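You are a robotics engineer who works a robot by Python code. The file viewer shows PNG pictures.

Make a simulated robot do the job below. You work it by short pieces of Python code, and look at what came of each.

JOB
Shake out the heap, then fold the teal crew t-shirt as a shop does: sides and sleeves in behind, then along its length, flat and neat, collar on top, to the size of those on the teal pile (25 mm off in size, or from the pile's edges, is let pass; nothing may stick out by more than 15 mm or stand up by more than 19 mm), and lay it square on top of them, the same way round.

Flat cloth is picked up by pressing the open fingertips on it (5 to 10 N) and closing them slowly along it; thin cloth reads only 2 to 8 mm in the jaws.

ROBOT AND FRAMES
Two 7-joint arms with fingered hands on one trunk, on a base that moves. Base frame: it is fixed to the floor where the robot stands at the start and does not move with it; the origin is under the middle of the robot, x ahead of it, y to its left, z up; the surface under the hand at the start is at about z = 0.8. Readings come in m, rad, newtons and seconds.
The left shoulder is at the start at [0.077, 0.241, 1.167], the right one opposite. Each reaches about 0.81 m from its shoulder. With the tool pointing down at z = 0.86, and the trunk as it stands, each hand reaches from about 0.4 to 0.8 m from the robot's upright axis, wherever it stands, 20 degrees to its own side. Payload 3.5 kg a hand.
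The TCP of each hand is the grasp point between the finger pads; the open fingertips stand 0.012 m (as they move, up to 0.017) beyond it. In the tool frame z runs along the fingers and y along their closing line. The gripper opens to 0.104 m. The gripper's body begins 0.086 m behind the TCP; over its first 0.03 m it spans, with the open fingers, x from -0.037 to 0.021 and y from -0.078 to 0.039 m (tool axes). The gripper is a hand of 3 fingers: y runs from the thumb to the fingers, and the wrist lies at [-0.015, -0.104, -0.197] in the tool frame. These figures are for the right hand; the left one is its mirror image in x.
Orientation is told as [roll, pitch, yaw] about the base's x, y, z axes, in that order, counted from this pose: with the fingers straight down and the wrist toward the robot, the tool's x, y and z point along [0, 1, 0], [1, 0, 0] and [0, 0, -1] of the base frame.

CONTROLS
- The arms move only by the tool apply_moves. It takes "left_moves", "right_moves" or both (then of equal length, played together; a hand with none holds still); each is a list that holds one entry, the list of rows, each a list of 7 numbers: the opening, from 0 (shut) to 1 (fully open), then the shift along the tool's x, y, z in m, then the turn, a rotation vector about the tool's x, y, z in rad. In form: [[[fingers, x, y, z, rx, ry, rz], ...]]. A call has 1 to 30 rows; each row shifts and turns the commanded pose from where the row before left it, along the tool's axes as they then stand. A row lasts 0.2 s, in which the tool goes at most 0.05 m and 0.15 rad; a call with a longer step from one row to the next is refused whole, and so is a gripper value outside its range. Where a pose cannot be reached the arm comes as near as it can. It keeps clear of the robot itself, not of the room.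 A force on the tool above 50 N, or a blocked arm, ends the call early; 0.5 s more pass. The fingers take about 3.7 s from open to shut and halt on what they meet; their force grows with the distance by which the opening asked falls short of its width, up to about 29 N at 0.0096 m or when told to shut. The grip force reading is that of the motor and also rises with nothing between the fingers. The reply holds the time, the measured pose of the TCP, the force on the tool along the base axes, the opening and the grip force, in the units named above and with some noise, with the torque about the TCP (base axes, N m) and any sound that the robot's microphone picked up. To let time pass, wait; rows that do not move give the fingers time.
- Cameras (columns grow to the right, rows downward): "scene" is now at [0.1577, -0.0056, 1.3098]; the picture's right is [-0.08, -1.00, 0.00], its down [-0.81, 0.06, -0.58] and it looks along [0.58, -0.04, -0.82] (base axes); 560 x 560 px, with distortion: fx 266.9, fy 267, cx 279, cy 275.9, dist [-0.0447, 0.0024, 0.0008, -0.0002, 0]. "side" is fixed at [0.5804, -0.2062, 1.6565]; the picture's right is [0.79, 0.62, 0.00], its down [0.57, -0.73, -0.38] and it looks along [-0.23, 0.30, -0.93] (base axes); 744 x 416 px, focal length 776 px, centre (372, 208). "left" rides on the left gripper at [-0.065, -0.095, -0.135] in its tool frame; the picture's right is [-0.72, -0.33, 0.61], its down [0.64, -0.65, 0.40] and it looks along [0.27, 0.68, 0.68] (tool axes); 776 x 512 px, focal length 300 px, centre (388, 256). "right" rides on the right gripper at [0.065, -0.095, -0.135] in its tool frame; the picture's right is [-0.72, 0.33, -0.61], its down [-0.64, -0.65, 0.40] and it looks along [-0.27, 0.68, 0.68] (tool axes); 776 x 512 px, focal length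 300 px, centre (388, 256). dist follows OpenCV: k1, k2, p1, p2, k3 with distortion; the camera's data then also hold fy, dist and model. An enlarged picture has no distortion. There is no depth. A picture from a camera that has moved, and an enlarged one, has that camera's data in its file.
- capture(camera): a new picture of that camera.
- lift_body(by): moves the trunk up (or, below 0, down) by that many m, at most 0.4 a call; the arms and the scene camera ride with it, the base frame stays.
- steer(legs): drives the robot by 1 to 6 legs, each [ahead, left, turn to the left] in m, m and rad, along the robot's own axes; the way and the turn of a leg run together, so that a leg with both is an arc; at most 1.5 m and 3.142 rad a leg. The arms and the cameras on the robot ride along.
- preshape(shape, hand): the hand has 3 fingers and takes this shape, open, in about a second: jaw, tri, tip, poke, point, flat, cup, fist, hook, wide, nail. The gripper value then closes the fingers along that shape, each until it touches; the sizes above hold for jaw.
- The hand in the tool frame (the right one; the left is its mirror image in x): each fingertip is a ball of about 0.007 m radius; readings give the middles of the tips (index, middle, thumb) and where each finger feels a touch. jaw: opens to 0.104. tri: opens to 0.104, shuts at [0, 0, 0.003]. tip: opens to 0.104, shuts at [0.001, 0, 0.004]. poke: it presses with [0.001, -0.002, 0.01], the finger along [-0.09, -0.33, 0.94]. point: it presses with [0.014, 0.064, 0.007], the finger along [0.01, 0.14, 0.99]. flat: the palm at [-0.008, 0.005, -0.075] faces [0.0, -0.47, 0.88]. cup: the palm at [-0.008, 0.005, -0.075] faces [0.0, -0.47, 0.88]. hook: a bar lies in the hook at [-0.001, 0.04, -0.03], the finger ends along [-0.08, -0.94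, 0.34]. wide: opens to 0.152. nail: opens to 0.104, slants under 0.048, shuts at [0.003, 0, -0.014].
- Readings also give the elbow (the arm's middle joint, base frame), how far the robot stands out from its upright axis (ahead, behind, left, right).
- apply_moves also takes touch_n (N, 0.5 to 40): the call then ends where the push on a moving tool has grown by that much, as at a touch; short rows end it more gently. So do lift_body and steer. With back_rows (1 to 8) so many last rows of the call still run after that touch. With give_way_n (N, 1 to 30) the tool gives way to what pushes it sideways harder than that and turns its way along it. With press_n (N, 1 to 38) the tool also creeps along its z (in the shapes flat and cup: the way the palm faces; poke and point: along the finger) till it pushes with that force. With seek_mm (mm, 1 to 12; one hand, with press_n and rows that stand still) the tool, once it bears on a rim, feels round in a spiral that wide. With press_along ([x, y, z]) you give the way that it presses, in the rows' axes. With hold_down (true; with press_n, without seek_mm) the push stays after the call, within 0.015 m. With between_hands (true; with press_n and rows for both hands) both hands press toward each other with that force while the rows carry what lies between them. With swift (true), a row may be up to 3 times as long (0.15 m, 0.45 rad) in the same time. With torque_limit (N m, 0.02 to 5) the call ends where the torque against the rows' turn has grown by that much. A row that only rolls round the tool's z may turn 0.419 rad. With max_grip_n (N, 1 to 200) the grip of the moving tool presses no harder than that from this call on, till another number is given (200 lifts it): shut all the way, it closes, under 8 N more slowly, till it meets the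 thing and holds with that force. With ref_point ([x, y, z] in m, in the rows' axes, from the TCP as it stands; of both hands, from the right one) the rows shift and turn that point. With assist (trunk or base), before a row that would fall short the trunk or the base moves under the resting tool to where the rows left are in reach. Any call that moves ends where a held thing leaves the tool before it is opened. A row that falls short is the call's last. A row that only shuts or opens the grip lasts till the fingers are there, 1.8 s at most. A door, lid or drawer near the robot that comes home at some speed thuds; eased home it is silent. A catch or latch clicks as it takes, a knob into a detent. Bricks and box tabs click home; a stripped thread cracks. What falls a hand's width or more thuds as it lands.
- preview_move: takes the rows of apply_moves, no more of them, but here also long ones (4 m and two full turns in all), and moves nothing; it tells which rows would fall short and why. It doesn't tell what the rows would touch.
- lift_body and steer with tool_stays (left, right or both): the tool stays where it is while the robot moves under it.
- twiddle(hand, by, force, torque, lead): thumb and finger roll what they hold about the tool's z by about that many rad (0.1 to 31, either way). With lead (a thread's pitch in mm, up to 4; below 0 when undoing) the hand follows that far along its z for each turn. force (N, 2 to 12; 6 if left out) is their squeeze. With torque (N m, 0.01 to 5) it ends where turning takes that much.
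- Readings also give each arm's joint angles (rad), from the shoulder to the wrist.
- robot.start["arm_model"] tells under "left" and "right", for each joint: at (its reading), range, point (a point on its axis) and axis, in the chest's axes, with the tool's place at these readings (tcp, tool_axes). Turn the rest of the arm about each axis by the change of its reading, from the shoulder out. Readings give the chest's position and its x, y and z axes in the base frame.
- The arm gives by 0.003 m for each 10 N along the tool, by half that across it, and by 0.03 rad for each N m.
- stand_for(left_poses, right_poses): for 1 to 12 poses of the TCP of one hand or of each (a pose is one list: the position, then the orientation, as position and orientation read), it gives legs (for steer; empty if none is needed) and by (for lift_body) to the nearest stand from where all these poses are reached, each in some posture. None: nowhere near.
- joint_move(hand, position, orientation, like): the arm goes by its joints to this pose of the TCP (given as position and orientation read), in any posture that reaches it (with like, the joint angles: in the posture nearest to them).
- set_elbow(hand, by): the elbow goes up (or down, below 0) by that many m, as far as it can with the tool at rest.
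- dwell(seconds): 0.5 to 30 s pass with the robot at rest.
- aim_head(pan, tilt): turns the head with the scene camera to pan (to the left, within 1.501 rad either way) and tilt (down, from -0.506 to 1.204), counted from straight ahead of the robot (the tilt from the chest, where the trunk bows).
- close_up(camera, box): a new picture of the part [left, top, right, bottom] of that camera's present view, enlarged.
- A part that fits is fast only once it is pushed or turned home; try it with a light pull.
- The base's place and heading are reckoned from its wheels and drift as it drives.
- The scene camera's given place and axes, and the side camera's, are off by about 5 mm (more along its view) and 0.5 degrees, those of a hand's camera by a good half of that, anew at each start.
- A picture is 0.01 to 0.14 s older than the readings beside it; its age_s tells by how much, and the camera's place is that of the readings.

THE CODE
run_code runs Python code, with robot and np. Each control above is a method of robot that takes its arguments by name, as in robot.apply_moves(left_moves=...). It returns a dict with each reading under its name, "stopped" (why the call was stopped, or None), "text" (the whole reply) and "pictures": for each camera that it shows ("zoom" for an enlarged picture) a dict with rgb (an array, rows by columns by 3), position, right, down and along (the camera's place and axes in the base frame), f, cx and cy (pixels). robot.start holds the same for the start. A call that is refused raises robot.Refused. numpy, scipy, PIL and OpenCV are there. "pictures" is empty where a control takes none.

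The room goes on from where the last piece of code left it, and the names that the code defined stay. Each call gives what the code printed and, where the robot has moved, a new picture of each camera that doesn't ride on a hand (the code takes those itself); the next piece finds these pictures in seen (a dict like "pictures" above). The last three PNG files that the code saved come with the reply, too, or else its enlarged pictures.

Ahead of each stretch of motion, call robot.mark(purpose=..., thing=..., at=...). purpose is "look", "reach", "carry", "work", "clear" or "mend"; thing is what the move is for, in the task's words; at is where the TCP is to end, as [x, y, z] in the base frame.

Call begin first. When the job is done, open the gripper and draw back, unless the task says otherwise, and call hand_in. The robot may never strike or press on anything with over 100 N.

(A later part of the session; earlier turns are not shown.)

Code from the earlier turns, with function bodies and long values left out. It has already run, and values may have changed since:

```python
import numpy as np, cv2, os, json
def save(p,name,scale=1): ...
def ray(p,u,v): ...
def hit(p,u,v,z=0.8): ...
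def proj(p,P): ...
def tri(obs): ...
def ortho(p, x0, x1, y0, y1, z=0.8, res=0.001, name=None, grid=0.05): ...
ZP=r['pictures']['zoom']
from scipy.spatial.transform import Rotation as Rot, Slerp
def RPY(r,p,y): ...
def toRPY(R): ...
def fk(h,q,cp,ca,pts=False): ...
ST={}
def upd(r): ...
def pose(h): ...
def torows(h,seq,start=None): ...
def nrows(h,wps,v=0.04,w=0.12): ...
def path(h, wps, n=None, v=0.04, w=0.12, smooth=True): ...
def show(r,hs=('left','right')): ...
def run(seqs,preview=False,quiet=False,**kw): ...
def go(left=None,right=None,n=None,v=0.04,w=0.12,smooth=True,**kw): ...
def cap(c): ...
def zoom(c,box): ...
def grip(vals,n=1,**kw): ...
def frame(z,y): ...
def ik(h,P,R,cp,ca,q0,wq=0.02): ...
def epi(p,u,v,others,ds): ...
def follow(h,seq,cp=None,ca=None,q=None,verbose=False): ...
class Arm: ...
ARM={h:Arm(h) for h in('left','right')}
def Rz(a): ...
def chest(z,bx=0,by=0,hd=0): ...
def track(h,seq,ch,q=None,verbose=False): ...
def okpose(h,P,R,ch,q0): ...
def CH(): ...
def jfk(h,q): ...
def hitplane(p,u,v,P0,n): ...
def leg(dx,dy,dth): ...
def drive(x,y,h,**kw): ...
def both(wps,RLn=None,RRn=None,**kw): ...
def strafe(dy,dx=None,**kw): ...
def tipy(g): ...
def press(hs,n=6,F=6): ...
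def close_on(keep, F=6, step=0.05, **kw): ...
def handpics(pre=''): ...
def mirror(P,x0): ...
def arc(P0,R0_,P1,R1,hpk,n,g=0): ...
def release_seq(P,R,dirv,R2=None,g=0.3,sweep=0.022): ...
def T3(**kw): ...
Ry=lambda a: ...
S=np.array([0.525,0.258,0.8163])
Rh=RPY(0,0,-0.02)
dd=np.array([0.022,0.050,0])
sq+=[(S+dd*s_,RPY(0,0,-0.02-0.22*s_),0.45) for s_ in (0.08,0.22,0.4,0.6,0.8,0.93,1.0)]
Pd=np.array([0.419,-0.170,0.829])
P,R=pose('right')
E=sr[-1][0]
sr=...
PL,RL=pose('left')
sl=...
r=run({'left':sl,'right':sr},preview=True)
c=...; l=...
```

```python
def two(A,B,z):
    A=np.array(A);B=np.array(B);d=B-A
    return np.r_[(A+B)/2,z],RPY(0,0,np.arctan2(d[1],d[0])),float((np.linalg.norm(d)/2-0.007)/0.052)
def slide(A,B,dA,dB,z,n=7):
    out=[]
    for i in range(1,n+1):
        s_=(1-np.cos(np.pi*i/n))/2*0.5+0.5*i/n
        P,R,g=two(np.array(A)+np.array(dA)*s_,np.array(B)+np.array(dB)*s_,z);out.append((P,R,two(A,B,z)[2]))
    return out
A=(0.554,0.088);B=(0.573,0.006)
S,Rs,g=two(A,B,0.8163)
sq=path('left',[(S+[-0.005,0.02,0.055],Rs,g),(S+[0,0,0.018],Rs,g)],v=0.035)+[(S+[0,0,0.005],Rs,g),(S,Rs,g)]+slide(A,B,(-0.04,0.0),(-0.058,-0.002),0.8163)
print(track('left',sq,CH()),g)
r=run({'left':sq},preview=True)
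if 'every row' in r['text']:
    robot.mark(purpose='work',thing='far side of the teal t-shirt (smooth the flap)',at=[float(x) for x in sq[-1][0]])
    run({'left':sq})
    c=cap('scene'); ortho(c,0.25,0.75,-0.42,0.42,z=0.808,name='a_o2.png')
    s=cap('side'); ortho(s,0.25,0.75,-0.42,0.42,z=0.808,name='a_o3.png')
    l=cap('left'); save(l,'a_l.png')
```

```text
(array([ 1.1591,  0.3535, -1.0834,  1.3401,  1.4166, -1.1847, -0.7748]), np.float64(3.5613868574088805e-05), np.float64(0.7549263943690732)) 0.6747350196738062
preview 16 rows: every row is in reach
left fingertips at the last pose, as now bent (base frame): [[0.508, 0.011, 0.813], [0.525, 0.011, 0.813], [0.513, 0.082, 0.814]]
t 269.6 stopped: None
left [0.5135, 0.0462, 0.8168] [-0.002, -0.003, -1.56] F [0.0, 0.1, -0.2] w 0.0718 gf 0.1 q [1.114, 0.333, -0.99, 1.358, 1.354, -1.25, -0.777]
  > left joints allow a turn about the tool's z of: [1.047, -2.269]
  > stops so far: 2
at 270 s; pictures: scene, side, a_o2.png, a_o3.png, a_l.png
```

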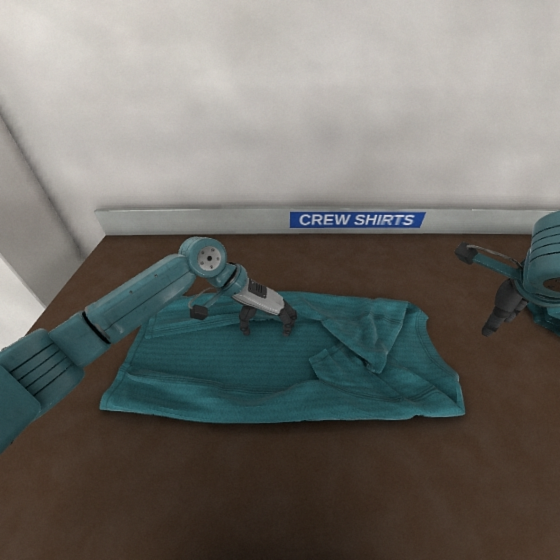

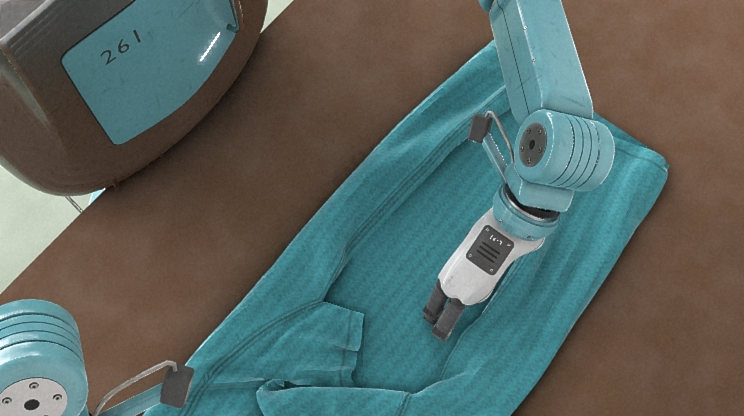

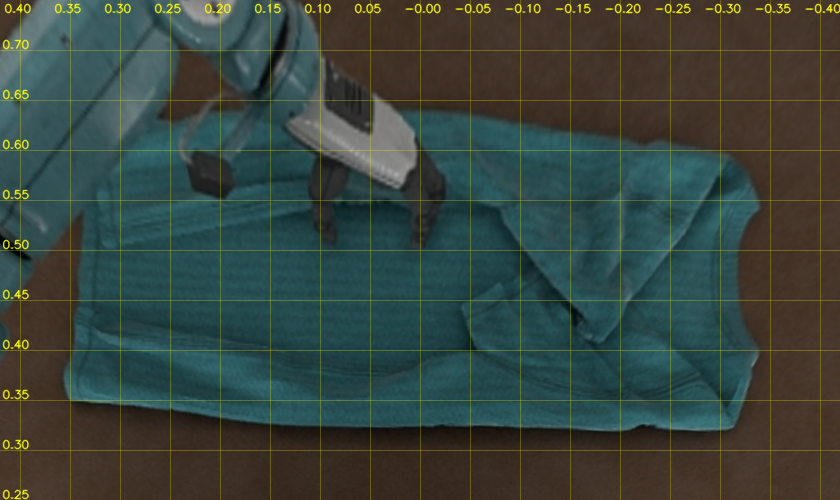

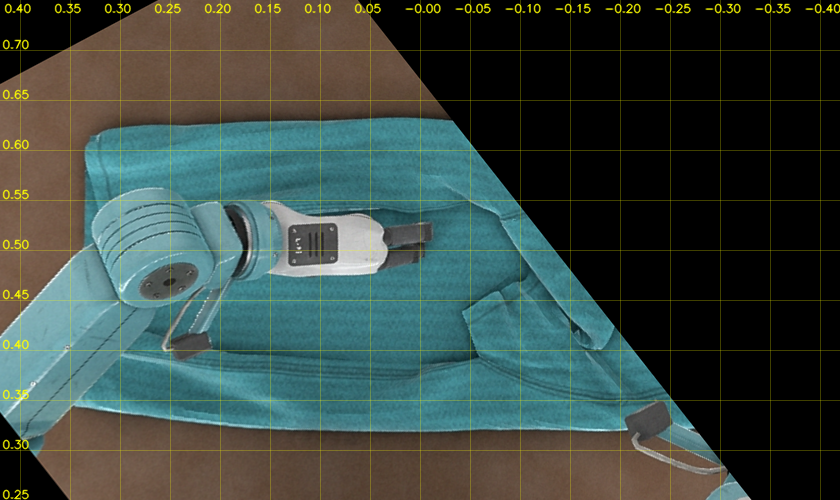

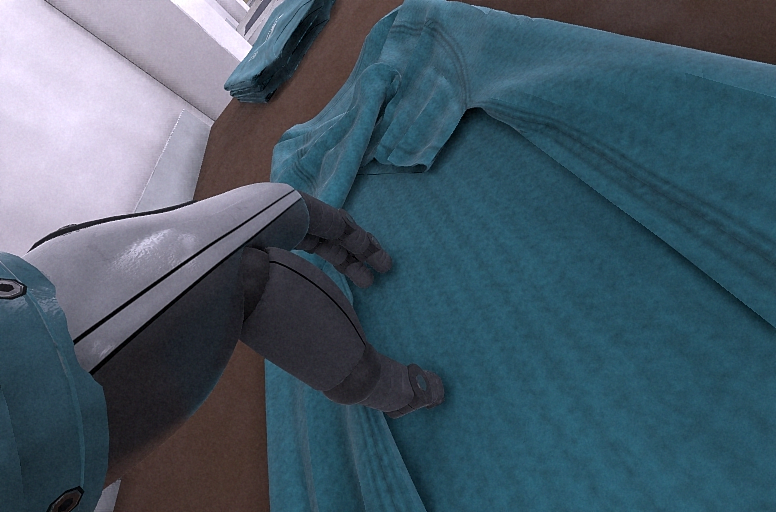

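```python
P,R=pose('left')
A=(0.566,0.078);B=(0.568,-0.004); zt=0.8150
S,Rs,g=two(A,B,zt)
sq=arc(P,R,S+[0,0,0.006],Rs,0.028,6,g)+[(S,Rs,g),(S,Rs,g),(S,Rs,g)]
robot.mark(purpose='work',thing='far side of the teal t-shirt (smooth the flap)',at=[0.532,0.037,zt])
run({'left':sq})
sq=slide(A,B,(-0.032,0.0),(-0.036,0.0),zt,n=6)
run({'left':sq})
c=cap('scene'); ortho(c,0.25,0.75,-0.42,0.42,z=0.808,name='a_o2.png')
s=cap('side'); ortho(s,0.25,0.75,-0.42,0.42,z=0.808,name='a_o3.png')
l=cap('left'); save(l,'a_l.png')
```

```text
t 271.9 stopped: None
left [0.5665, 0.0366, 0.8162] [-0.002, 0.002, -1.545] F [-0.7, 0.1, 2.3] w 0.0659 gf 0.1 q [1.22, 0.175, -0.963, 0.983, 1.384, -1.255, -0.963]
  > left_mean force: [-0.76, 0.27, 2.29]
  > right_mean force: [-0.09, -0.39, 0.64]
  > left joints allow a turn about the tool's z of: [0.349, -2.793]
  > stops so far: 2
t 273.8 stopped: None
left [0.5345, 0.0375, 0.8156] [0.005, -0.007, -1.597] F [0.6, 0.3, 3.5] w 0.0511 gf 3.2 q [1.152, 0.251, -0.969, 1.192, 1.374, -1.267, -0.899]
  > left joints allow a turn about the tool's z of: [0.698, -2.793]
  > stops so far: 2
at 274 s; pictures: scene, side, a_o2.png, a_o3.png, a_l.png
```

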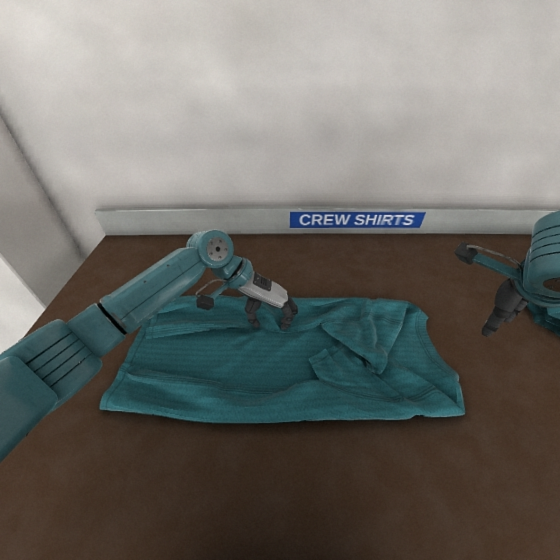

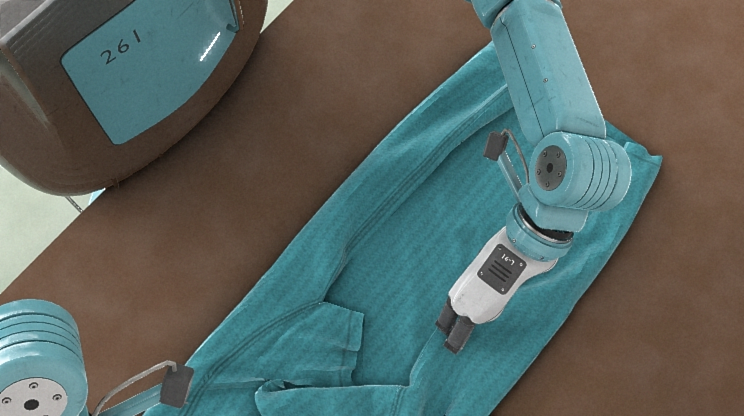

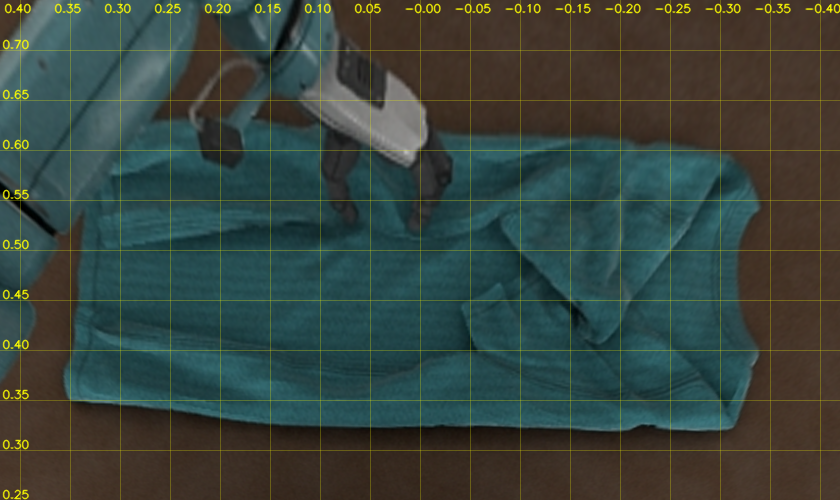

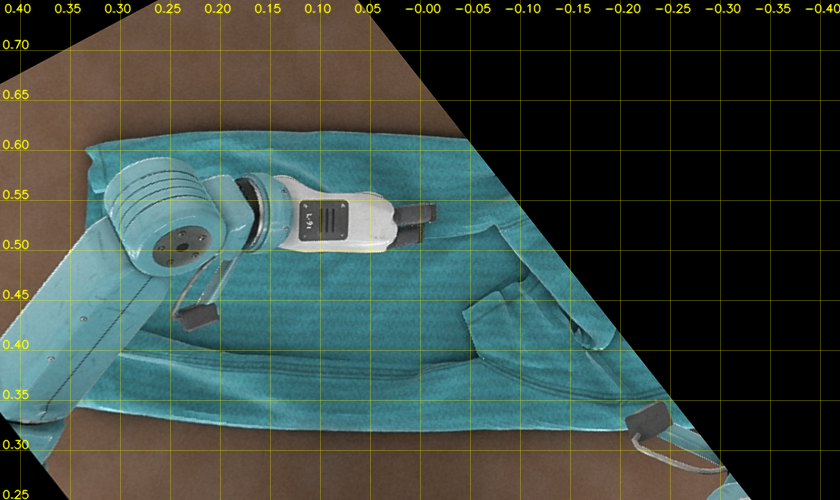

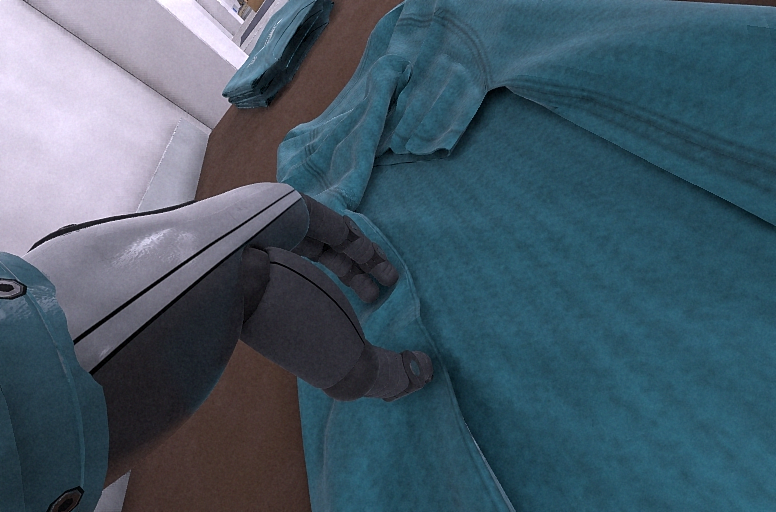

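```python
P,R=pose('left')
robot.mark(purpose='clear',thing='teal t-shirt',at=[0.58,0.22,0.93])
go(left=[(P+[0,0,0.03],R,0.6),(P+[0.01,0.06,0.085],RPY(0,0,-1.3),0.5),([0.58,0.22,0.93],RPY(0,0,-0.85),0.45)],v=0.04)
zs=zoom('scene',[200,230,480,510]); ortho(zs,0.25,0.70,-0.40,0.15,z=0.812,res=0.0006,name='a_o.png')
c=cap('scene'); ortho(c,0.25,0.75,-0.42,0.42,z=0.808,name='a_o2.png')
l=cap('left'); save(l,'a_l.png')
```

```text
t 276.2 stopped: None
left [0.5795, 0.2193, 0.9288] [0.0, 0.004, -0.853] F [-0.1, 0.8, -0.2] w 0.0466 gf 0.1 q [1.19, 0.71, -0.782, 1.576, 1.258, -1.311, -0.201]
  > left joints allow a turn about the tool's z of: [1.396, -3.142]
  > stops so far: 2
at 276 s; pictures: scene, side, a_o.png, a_o2.png, a_l.png
```

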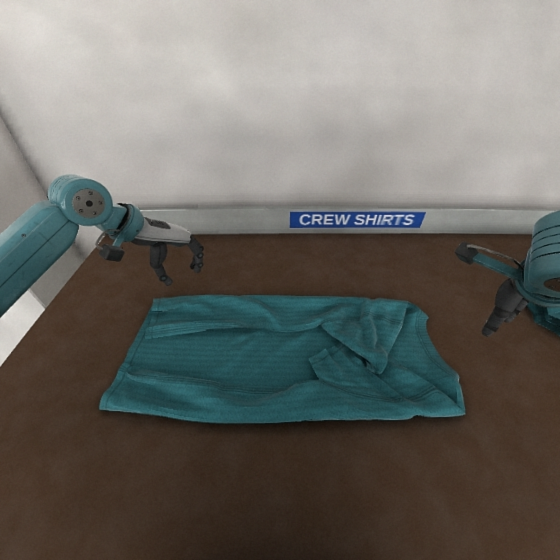

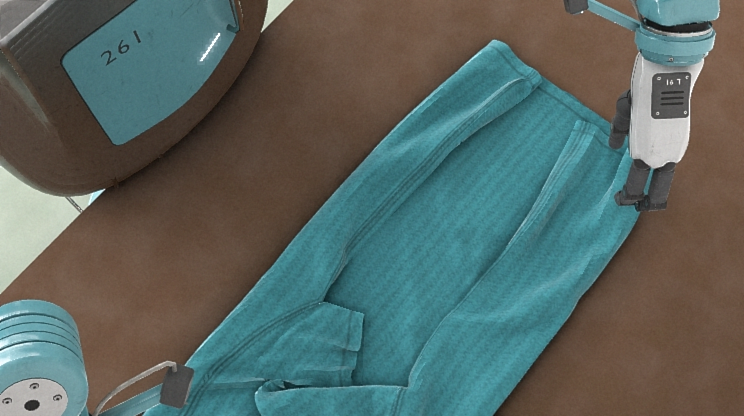

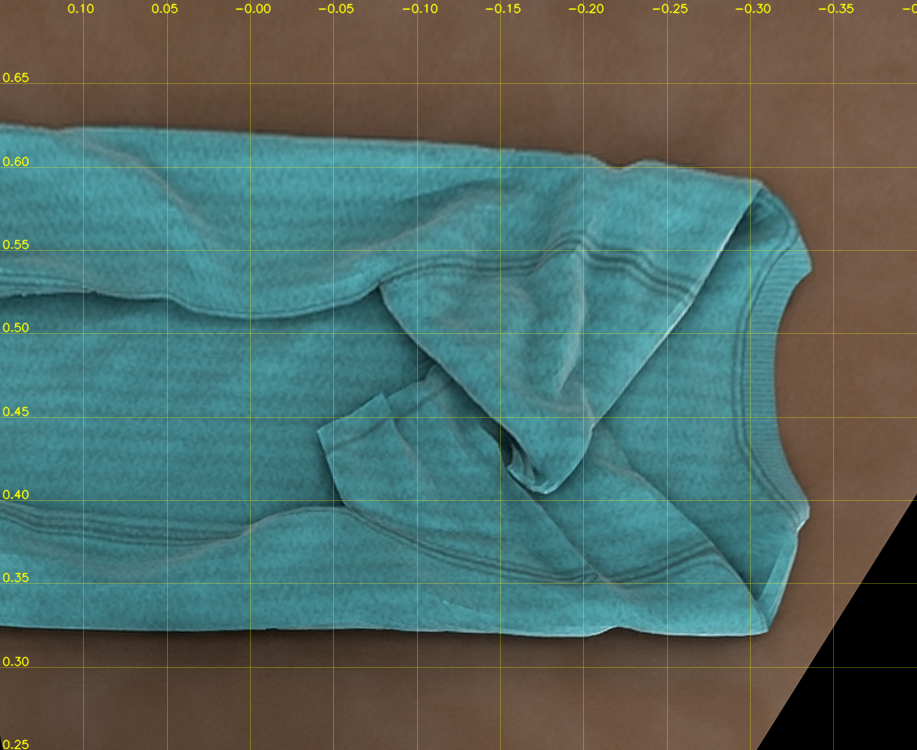

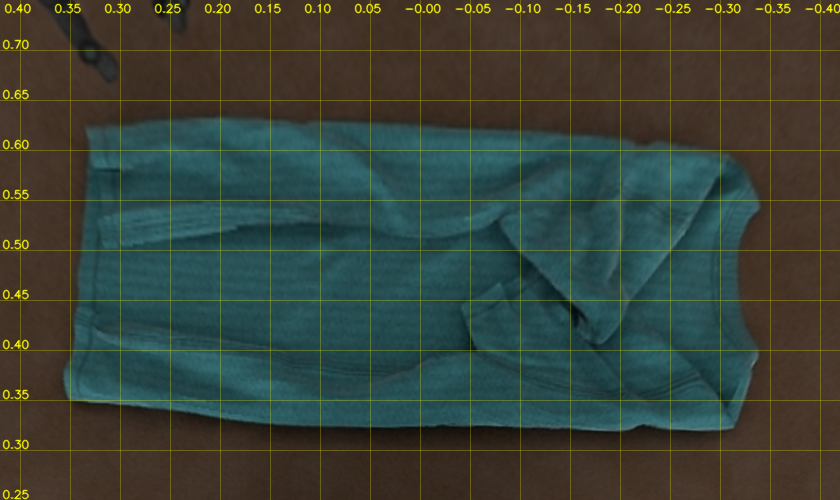

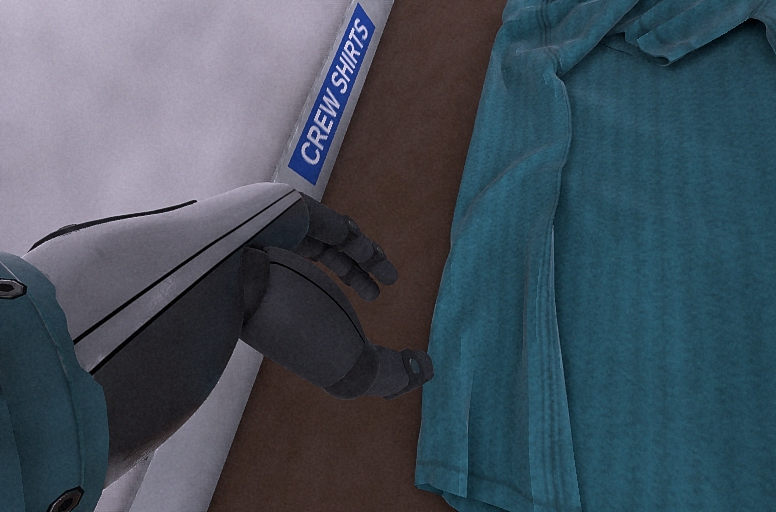

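```python
RP1=cap('right'); save(RP1,'a_r.png')
print(ZP['position'],ZP['rgb'].shape); save(ZP,'a_zp.png',1.5)
```

```text
[ 0.1367 -0.0606  1.3182] (560, 560, 3)
at 276 s; pictures: a_r.png, a_zp.png
```

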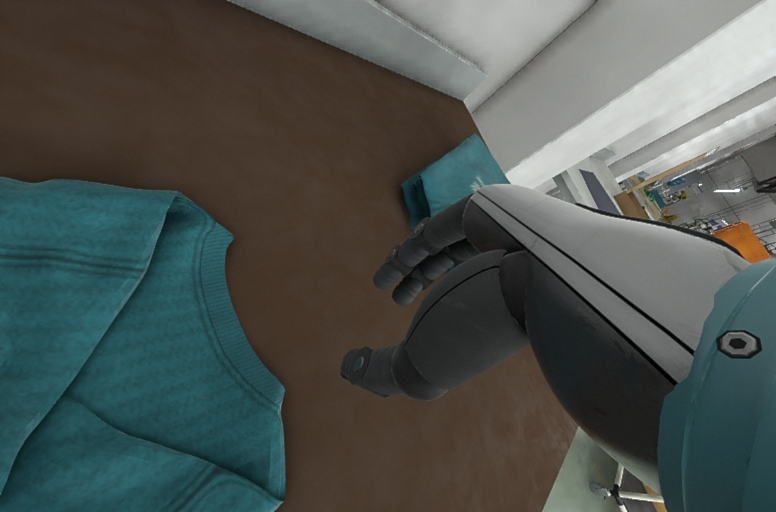

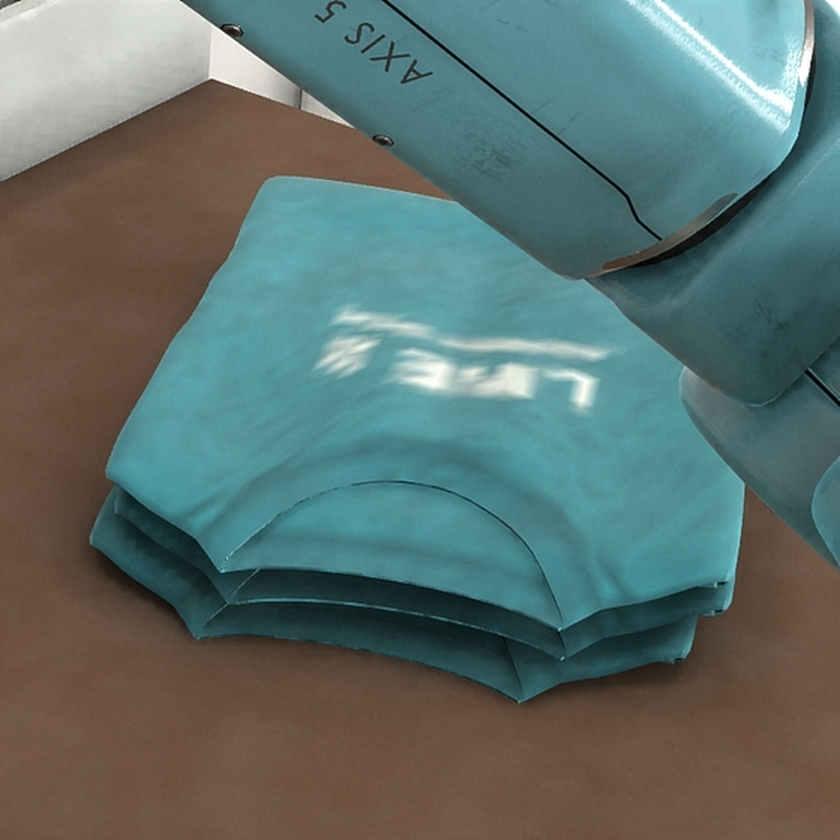

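```python
Rx=lambda a: Rot.from_euler('x',a).as_matrix()
YW=-1.62
def RH(t,lean=0.0,yw=YW):  # t>0: fingers point toward -y ; lean>0: fingers point toward +x
    return Rz(yw+np.pi/2)@Rx(-t)@Ry(-lean)@RPY(0,0,-np.pi/2)
print(RH(0.6).round(2))
def probe(h,P,R,ch,q0):
    c,C=ch;A=ARM[h];q=np.array(q0)
    for _ in range(2): q,e,ps=A.ik(C.T@(np.array(P)-c),C.T@R,q)
    return q,e,ps[5],np.minimum(q-A.lo,A.hi-q).min()
qL=np.array(ST['left_joint angles']); qR=np.array([1.904,0.422,-2.091,1.894,-1.805,1.695,-0.6])
for cz in (1.152,1.08):
  for hd in (-0.6,-0.75,-0.9):
    ch=chest(cz,-0.032,0,hd); print('cz',cz,'hd',hd)
    for nm,z,t,x_add in (('pinch',0.813,0,0),('top',1.06,0.35,0.01),('end',0.835,0.65,0.028)):
        okL=[];okR=[]
        for y in np.arange(-0.6,0.1,0.02):
            q,e,w,m=probe('left',[0.571+x_add,y,z],RH(t),ch,qL)
            if e<0.002 and q[3]>0.65 and m>0.08: okL.append(y)
            q,e,w,m=probe('right',[0.343+x_add,y,z],RH(t),ch,qR)
            if e<0.002 and q[3]>0.65 and m>0.08 and w[0]>0.25: okR.append(y)
        f=lambda a:(round(min(a),2),round(max(a),2)) if a else None
        print('  ',nm,'L',f(okL),'R',f(okR))
```

```text
[[ 1.   -0.04 -0.03]
 [-0.05 -0.82 -0.56]
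 [-0.    0.56 -0.83]]
cz 1.152 hd -0.6
   pinch L (np.float64(-0.3), np.float64(0.08)) R (np.float64(-0.6), np.float64(-0.2))
   top L (np.float64(-0.38), np.float64(0.08)) R (np.float64(-0.6), np.float64(-0.28))
   end L (np.float64(-0.32), np.float64(0.08)) R (np.float64(-0.6), np.float64(-0.42))
cz 1.152 hd -0.75
   pinch L (np.float64(-0.36), np.float64(0.08)) R (np.float64(-0.6), np.float64(-0.26))
   top L (np.float64(-0.42), np.float64(0.08)) R (np.float64(-0.6), np.float64(-0.34))
   end L (np.float64(-0.38), np.float64(0.08)) R (np.float64(-0.6), np.float64(-0.46))
cz 1.152 hd -0.9
   pinch L (np.float64(-0.42), np.float64(0.08)) R (np.float64(-0.54), np.float64(-0.36))
   top L (np.float64(-0.48), np.float64(0.08)) R (np.float64(-0.6), np.float64(-0.44))
   end L (np.float64(-0.44), np.float64(0.08)) R None
cz 1.08 hd -0.6
   pinch L (np.float64(-0.36), np.float64(0.08)) R (np.float64(-0.6), np.float64(-0.2))
   top L (np.float64(-0.4), np.float64(0.08)) R (np.float64(-0.6), np.float64(-0.32))
   end L (np.float64(-0.4), np.float64(0.08)) R (np.float64(-0.6), np.float64(-0.44))
cz 1.08 hd -0.75
   pinch L (np.float64(-0.42), np.float64(0.08)) R (np.float64(-0.6), np.float64(-0.26))
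   top L (np.float64(-0.44), np.float64(0.08)) R (np.float64(-0.6), np.float64(-0.34))
   end L (np.float64(-0.46), np.float64(0.08)) R (np.float64(-0.6), np.float64(-0.46))
cz 1.08 hd -0.9
   pinch L (np.float64(-0.46), np.float64(0.08)) R (np.float64(-0.6), np.float64(-0.34))
   top L (np.float64(-0.5), np.float64(0.08)) R (np.float64(-0.6), np.float64(-0.42))
   end L (np.float64(-0.5), np.float64(0.08)) R (np.float64(-0.6), np.float64(-0.56))
at 276 s; pictures: none, as the robot has not moved
```

```python
print(ARM['right'].lo.round(2),ARM['right'].hi.round(2)); print(ARM['left'].lo.round(2),ARM['left'].hi.round(2))
def rng(h,x,z,R,ch,q0,ys=np.arange(-0.62,0.1,0.02),why=False):
    ok=[];W=[]
    for y in ys:
        q,e,w,m=probe(h,[x,y,z],R,ch,q0)
        c=[e<0.002,q[3]>0.6,m>0.06,w[0]>0.25]
        if all(c): ok.append(round(float(y),2))
        W.append((round(float(y),2),c,q.round(2),w.round(2)))
    if why:
        for w_ in W[::2]: print(w_)
    return (min(ok),max(ok)) if ok else None
rng('right',0.371,0.835,RH(0.65),chest(1.08,-0.032,0,-0.75),qR,why=True)
for cz in (1.08,1.0):
  for hd in (-0.45,-0.6,-0.75):
    ch=chest(cz,-0.032,0,hd); print('cz',cz,'hd',hd)
    for nm,z,t,x_add,ll in (('pinch',0.813,0,0,0),('top',1.06,0.3,0.01,0.2),('end',0.835,0.55,0.028,0.2)):
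        print('  ',nm,'L',rng('left',0.571+x_add,z,RH(t,ll),ch,qL),'R',rng('right',0.343+x_add,z,RH(t),ch,qR))
```

```text
[-1.15 -0.4  -2.57  0.03 -2.86 -2.01 -3.  ] [2.97 2.57 2.57 2.51 2.86 2.01 3.  ]
[-1.15 -0.4  -2.57  0.03 -2.86 -2.01 -3.  ] [2.97 2.57 2.57 2.51 2.86 2.01 3.  ]
(-0.62, [np.True_, np.True_, np.True_, np.True_], array([ 1.88, -0.  , -2.24,  1.08, -2.38,  1.64, -0.96]), array([ 0.5 , -0.03, -0.02]))
(-0.58, [np.True_, np.True_, np.True_, np.True_], array([ 1.91, -0.05, -2.25,  1.17, -2.32,  1.72, -0.89]), array([ 0.48, -0.  , -0.02]))
(-0.54, [np.True_, np.True_, np.True_, np.True_], array([ 1.93, -0.12, -2.26,  1.23, -2.25,  1.79, -0.83]), array([ 0.45,  0.02, -0.03]))
(-0.5, [np.True_, np.True_, np.True_, np.True_], array([ 1.94, -0.19, -2.27,  1.26, -2.18,  1.85, -0.77]), array([ 0.43,  0.05, -0.04]))
(-0.46, [np.True_, np.True_, np.True_, np.True_], array([ 1.95, -0.27, -2.26,  1.27, -2.11,  1.9 , -0.72]), array([ 0.4 ,  0.08, -0.05]))
(-0.42, [np.True_, np.True_, np.False_, np.True_], array([ 1.95, -0.35, -2.24,  1.27, -2.06,  1.96, -0.68]), array([ 0.37,  0.11, -0.05]))
(-0.38, [np.False_, np.True_, np.False_, np.True_], array([ 1.98, -0.35, -2.2 ,  1.37, -2.02,  1.96, -0.62]), array([ 0.35,  0.12, -0.05]))
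(-0.34, [np.False_, np.True_, np.False_, np.True_], array([ 2.01, -0.35, -2.14,  1.45, -1.99,  1.96, -0.57]), array([ 0.32,  0.12, -0.04]))
(-0.3, [np.False_, np.True_, np.False_, np.True_], array([ 2.02, -0.35, -2.09,  1.51, -1.96,  1.96, -0.53]), array([ 0.3 ,  0.13, -0.03]))
(-0.26, [np.False_, np.True_, np.False_, np.True_], array([ 2.02, -0.35, -2.03,  1.57, -1.95,  1.96, -0.5 ]), array([ 0.27,  0.13, -0.03]))
(-0.22, [np.False_, np.True_, np.False_, np.True_], array([ 2.02, -0.35, -1.97,  1.61, -1.93,  1.96, -0.47]), array([ 0.25,  0.14, -0.02]))
(-0.18, [np.False_, np.True_, np.False_, np.False_], array([ 2.01, -0.35, -1.92,  1.65, -1.93,  1.96, -0.45]), array([ 0.24,  0.14, -0.02]))
(-0.14, [np.False_, np.True_, np.False_, np.False_], array([ 1.99, -0.35, -1.87,  1.69, -1.93,  1.96, -0.43]), array([ 0.22,  0.14, -0.01]))
(-0.1, [np.False_, np.True_, np.False_, np.False_], array([ 1.96, -0.35, -1.82,  1.71, -1.95,  1.96, -0.42]), array([ 0.21,  0.14, -0.01]))
(-0.06, [np.False_, np.True_, np.False_, np.False_], array([ 1.95, -0.35, -1.81,  1.83, -1.96,  1.96, -0.3 ]), array([0.21, 0.15, 0.01]))
(-0.02, [np.False_, np.True_, np.False_, np.False_], array([ 1.92, -0.35, -1.8 ,  1.89, -1.97,  1.96, -0.24]), array([0.21, 0.15, 0.02]))
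(0.02, [np.False_, np.True_, np.False_, np.False_], array([ 1.85, -0.35, -1.77,  1.89, -2.02,  1.96, -0.25]), array([0.21, 0.16, 0.02]))
(0.06, [np.False_, np.True_, np.False_, np.False_], array([ 1.78, -0.35, -1.77,  1.94, -2.1 ,  1.96, -0.22]), array([0.19, 0.15, 0.  ]))
cz 1.08 hd -0.45
   pinch L (-0.32, 0.08) R (-0.62, -0.14)
   top L (-0.38, 0.08) R (-0.62, -0.28)
   end L (-0.4, 0.08) R (-0.62, -0.3)
cz 1.08 hd -0.6
   pinch L (-0.36, 0.08) R (-0.62, -0.2)
   top L (-0.42, 0.0) R (-0.62, -0.32)
   end L (-0.44, 0.06) R (-0.62, -0.36)
cz 1.08 hd -0.75
   pinch L (-0.42, 0.06) R (-0.62, -0.26)
   top L (-0.48, -0.1) R (-0.62, -0.34)
   end L (-0.5, 0.0) R (-0.62, -0.42)
cz 1.0 hd -0.45
   pinch L (-0.36, 0.08) R (-0.62, -0.26)
   top L (-0.38, -0.04) R (-0.62, -0.6)
   end L (-0.44, 0.08) R (-0.62, -0.3)
cz 1.0 hd -0.6
   pinch L (-0.42, 0.08) R (-0.62, -0.28)
   top L (-0.42, -0.14) R (-0.62, -0.46)
   end L (-0.5, 0.04) R (-0.62, -0.36)
cz 1.0 hd -0.75
   pinch L (-0.46, -0.02) R (-0.62, -0.3)
   top L (-0.48, -0.22) R (-0.62, -0.46)
   end L (-0.56, -0.08) R (-0.62, -0.42)
at 276 s; pictures: none, as the robot has not moved
```

```python
robot.mark(purpose='reach',thing='shoulders of the teal t-shirt',at=[0.571,-0.319,0.82])
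drive(-0.032,-0.02,-0.6)
c=cap('scene'); save(c,'a_scene.png',1.5)
```

```text
t 278.3 stopped: None
left [0.5759, -0.1698, 0.9288] [0.0, 0.004, -1.403] F [0.6, 0.4, -0.4] w 0.0466 gf 0.1 q [1.19, 0.709, -0.782, 1.576, 1.258, -1.312, -0.202]
right [0.1512, -0.5661, 0.9538] [-0.004, 0.002, -1.499] F [0.0, -0.2, 0.3] w 0.0392 gf 0.0 q [2.299, 1.154, -2.19, 2.274, -2.061, 1.623, -1.129]
  > stops so far: 2
base [-0.0262, -0.0156, -0.581] [0.65, 0.24, 0.5, 0.58]
at 278 s; pictures: scene, side, a_scene.png
```

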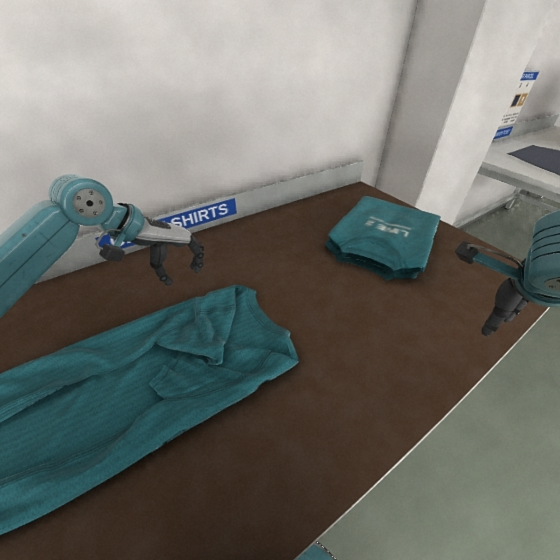

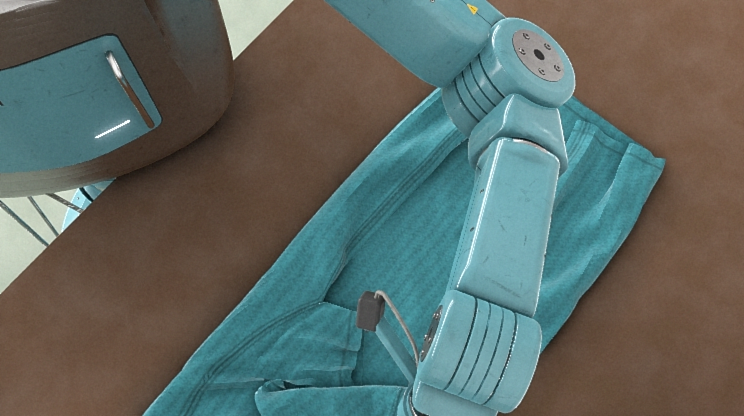

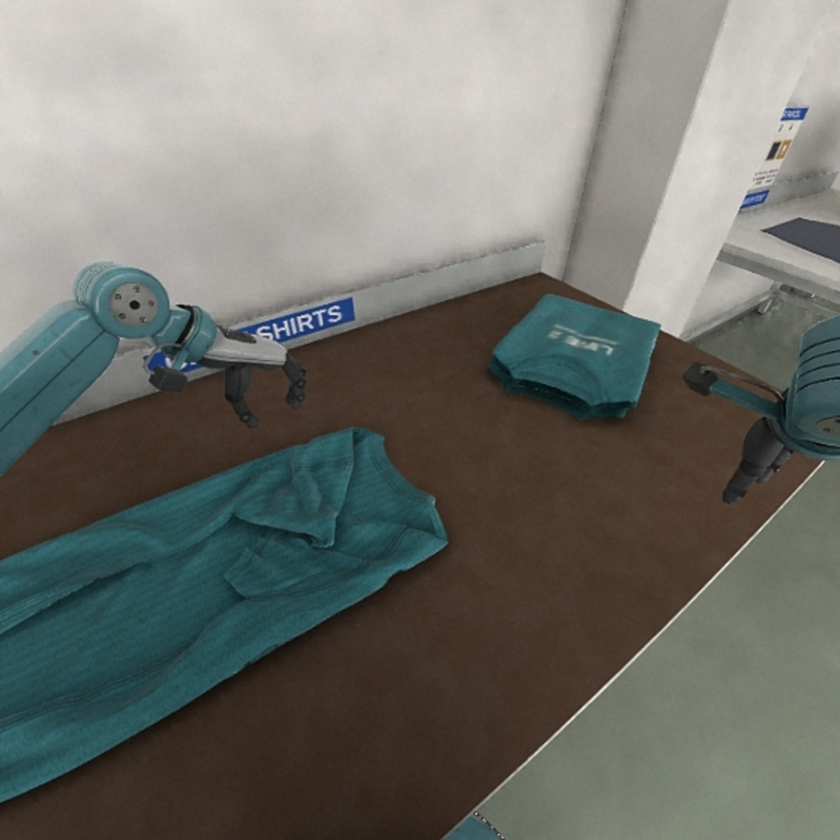

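```python
PS=zoom('scene',[315,175,450,310]); save(PS,'a_ps.png',1.5)
cr=cap('right'); cl=cap('left')
for nm,p in (('right',cr),('left',cl)):
    print(nm,proj(p,np.array([[0.618,-0.64,0.84],[0.358,-0.766,0.84],[0.75,-0.945,0.84],[0.49,-1.06,0.84]])).round(0))
save(cr,'a_r.png'); save(cl,'a_l.png')
```

```text
right [[-169. -173.]
 [ 264.   97.]
 [ 117. -182.]
 [ 317.   -4.]]
left [[350. 111.]
 [447. -26.]
 [299.  95.]
 [365.   1.]]
at 278 s; pictures: a_ps.png, a_r.png, a_l.png
```

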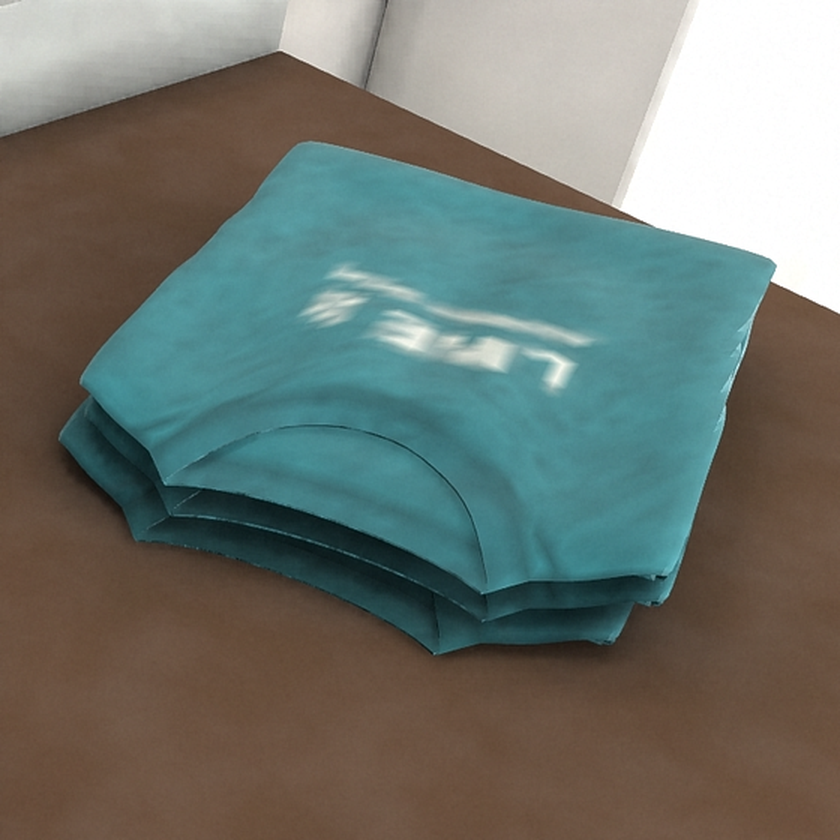

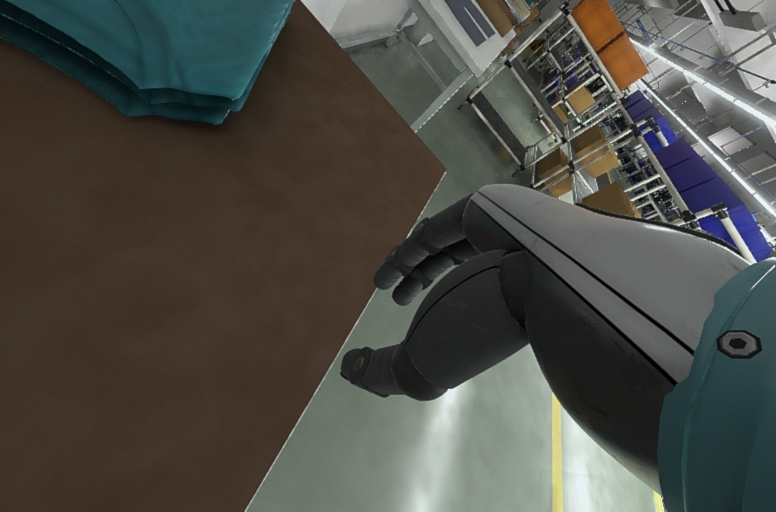

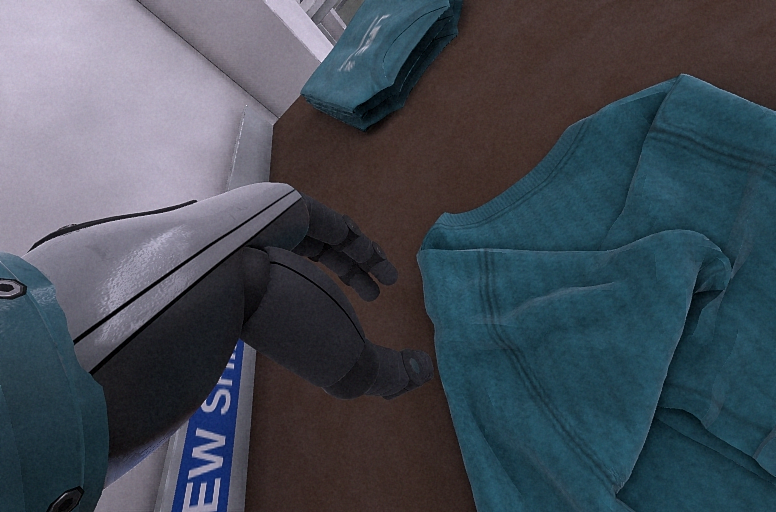

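```python
PR_=zoom('right',[90,0,320,150]); save(PR_,'a_pr.png',1.5)
PL_=zoom('left',[280,0,490,140]); save(PL_,'a_pl.png',1.5)
```

```text
at 278 s; pictures: a_pr.png, a_pl.png
```

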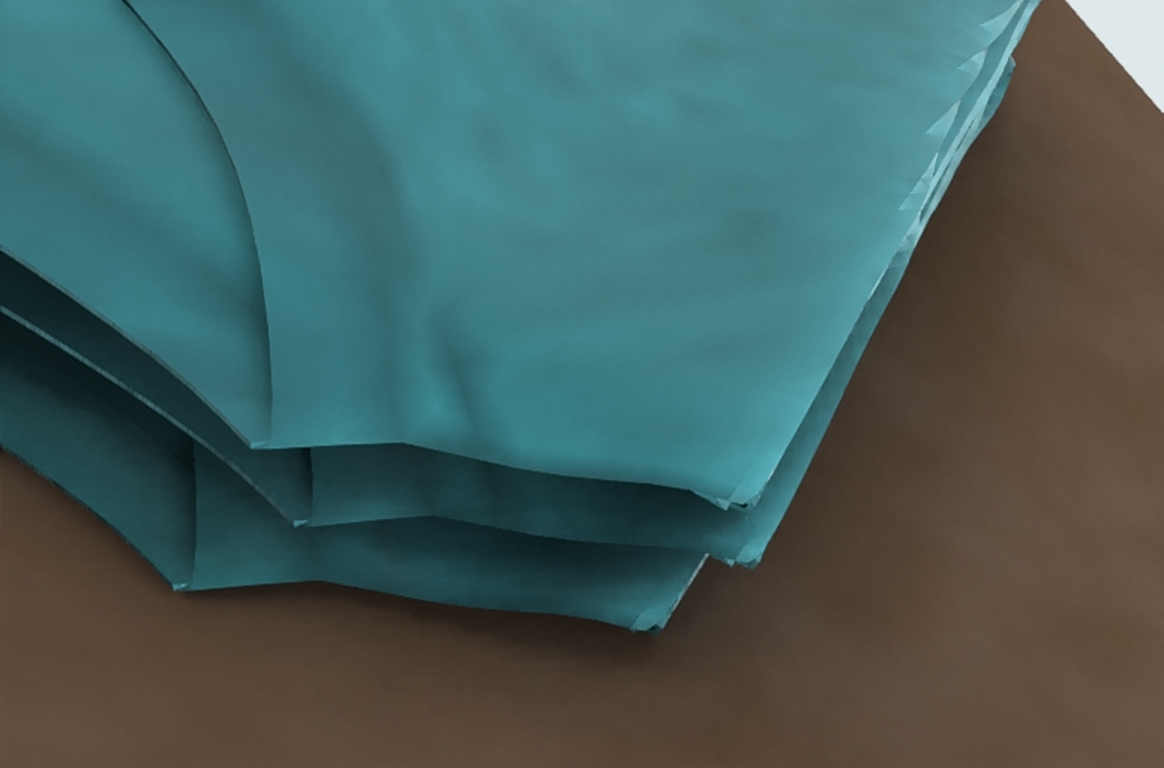

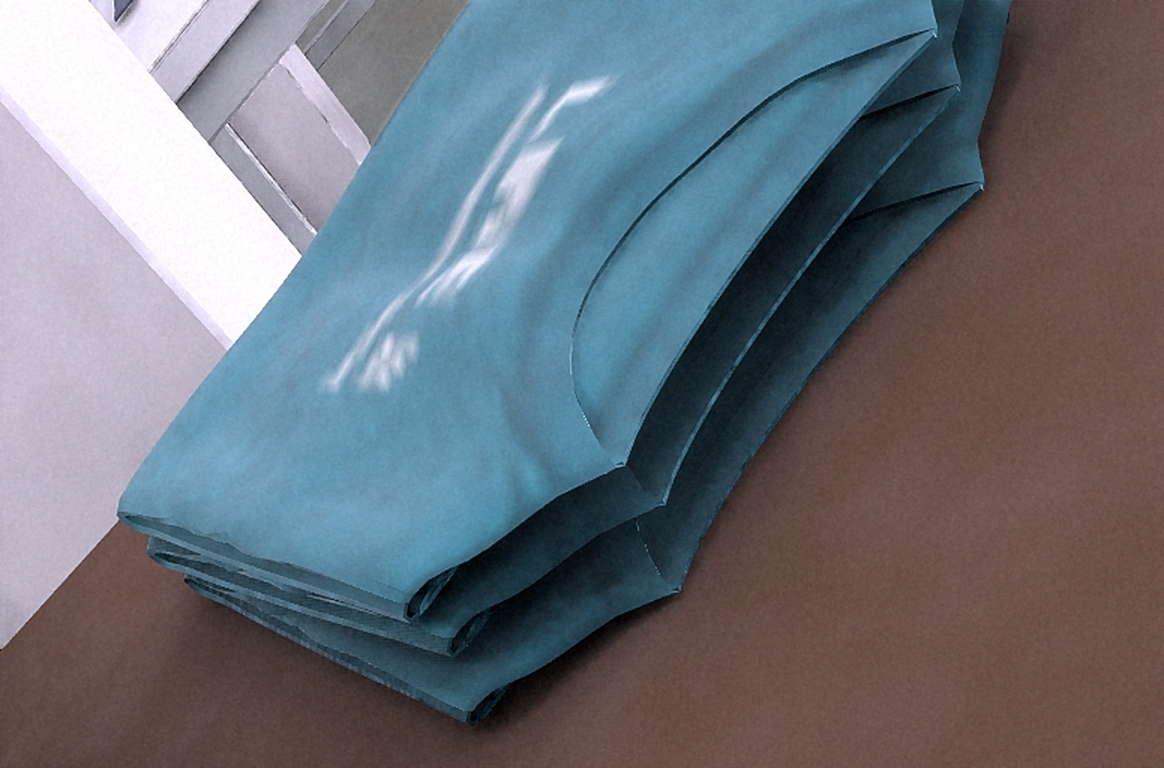

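```python
pp={}
pp['neckN1']=T3(PS=(486,592),PR_=(254,446),PL_=(936,35))
pp['neckN2']=T3(PS=(484,621),PR_=(297,526),PL_=(959,88))
pp['neckN3']=T3(PS=(438,655),PR_=(176,590),PL_=(983,188))
pp['neckF1']=T3(PS=(166,485),PL_=(624,465))
pp['neckF2']=T3(PS=(170,516),PL_=(665,504))
pp['neckF3']=T3(PS=(136,541),PL_=(680,592))
pp['shN1']=T3(PS=(668,577),PR_=(748,510))
pp['shN3']=T3(PS=(612,642),PR_=(660,630))
pp['shF1']=T3(PS=(81,381),PL_=(408,608))
pp['shF3']=T3(PS=(59,437),PL_=(468,715))
pp['foldF1']=T3(PS=(300,143),PL_=(119,512))
pp['printL']=T3(PS=(326,275),PL_=(322,388))
pp['printR']=T3(PS=(549,389),PL_=(612,80))
for k_,v in pp.items(): print(k_,v)
for z in (0.845,0.855,0.865):
    Q={k_:hit(PS,u/1.5,v/1.5,z) for k_,(u,v) in dict(nN=(486,592),nF=(166,485),sN=(668,577),sF=(81,381),fF=(300,143),fN=(776,265)).items()}
    w_=Q['nF']-Q['nN'];w_/=np.linalg.norm(w_);a_=np.array([w_[1],-w_[0],0]);o=(Q['nF']+Q['nN'])/2
    print(z,np.degrees(np.arctan2(a_[1],a_[0])).round(1),{k_:(round((v-o)@w_,3),round((v-o)@a_,3)) for k_,v in Q.items()})
```

```text
neckN1 (array([ 0.3947, -0.6554,  0.8414]), array([0.0056, 0.0041, 0.0019]))
neckN2 (array([ 0.3938, -0.6631,  0.8219]), array([0.0053, 0.0036, 0.0021]))
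neckN3 (array([ 0.4021, -0.6496,  0.8013]), array([0.006 , 0.0043, 0.0021]))
neckF1 (array([ 0.5287, -0.6004,  0.8361]), array([0.0022, 0.0022]))
neckF2 (array([ 0.5264, -0.6053,  0.8164]), array([0.0022, 0.0022]))
neckF3 (array([ 0.5382, -0.5982,  0.7955]), array([0.0022, 0.0022]))
shN1 (array([ 0.3356, -0.6846,  0.8798]), array([0.0027, 0.0027]))
shN3 (array([ 0.351 , -0.6988,  0.825 ]), array([0.0037, 0.0037]))
shF1 (array([ 0.6065, -0.6127,  0.846 ]), array([0.0019, 0.0019]))
shF3 (array([ 0.616 , -0.6125,  0.8062]), array([0.0026, 0.0026]))
foldF1 (array([ 0.729 , -0.8954,  0.8496]), array([0.0037, 0.0037]))
printL (array([ 0.6081, -0.7877,  0.8532]), array([0.0052, 0.0052]))
printR (array([ 0.4676, -0.7952,  0.8526]), array([0.0018, 0.0018]))
0.845 -64.0 {'nN': (np.float64(-0.073), np.float64(0.0)), 'nF': (np.float64(0.073), np.float64(0.0)), 'sN': (np.float64(-0.139), np.float64(0.051)), 'sF': (np.float64(0.141), np.float64(0.059)), 'fF': (np.float64(0.127), np.float64(0.37)), 'fN': (np.float64(-0.146), np.float64(0.362))}
0.855 -64.0 {'nN': (np.float64(-0.071), np.float64(0.0)), 'nF': (np.float64(0.071), np.float64(-0.0)), 'sN': (np.float64(-0.136), np.float64(0.05)), 'sF': (np.float64(0.138), np.float64(0.057)), 'fF': (np.float64(0.124), np.float64(0.362)), 'fN': (np.float64(-0.143), np.float64(0.354))}
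0.865 -64.0 {'nN': (np.float64(-0.07), np.float64(-0.0)), 'nF': (np.float64(0.07), np.float64(-0.0)), 'sN': (np.float64(-0.133), np.float64(0.049)), 'sF': (np.float64(0.135), np.float64(0.056)), 'fF': (np.float64(0.121), np.float64(0.354)), 'fN': (np.float64(-0.14), np.float64(0.347))}
at 278 s; pictures: none, as the robot has not moved
```

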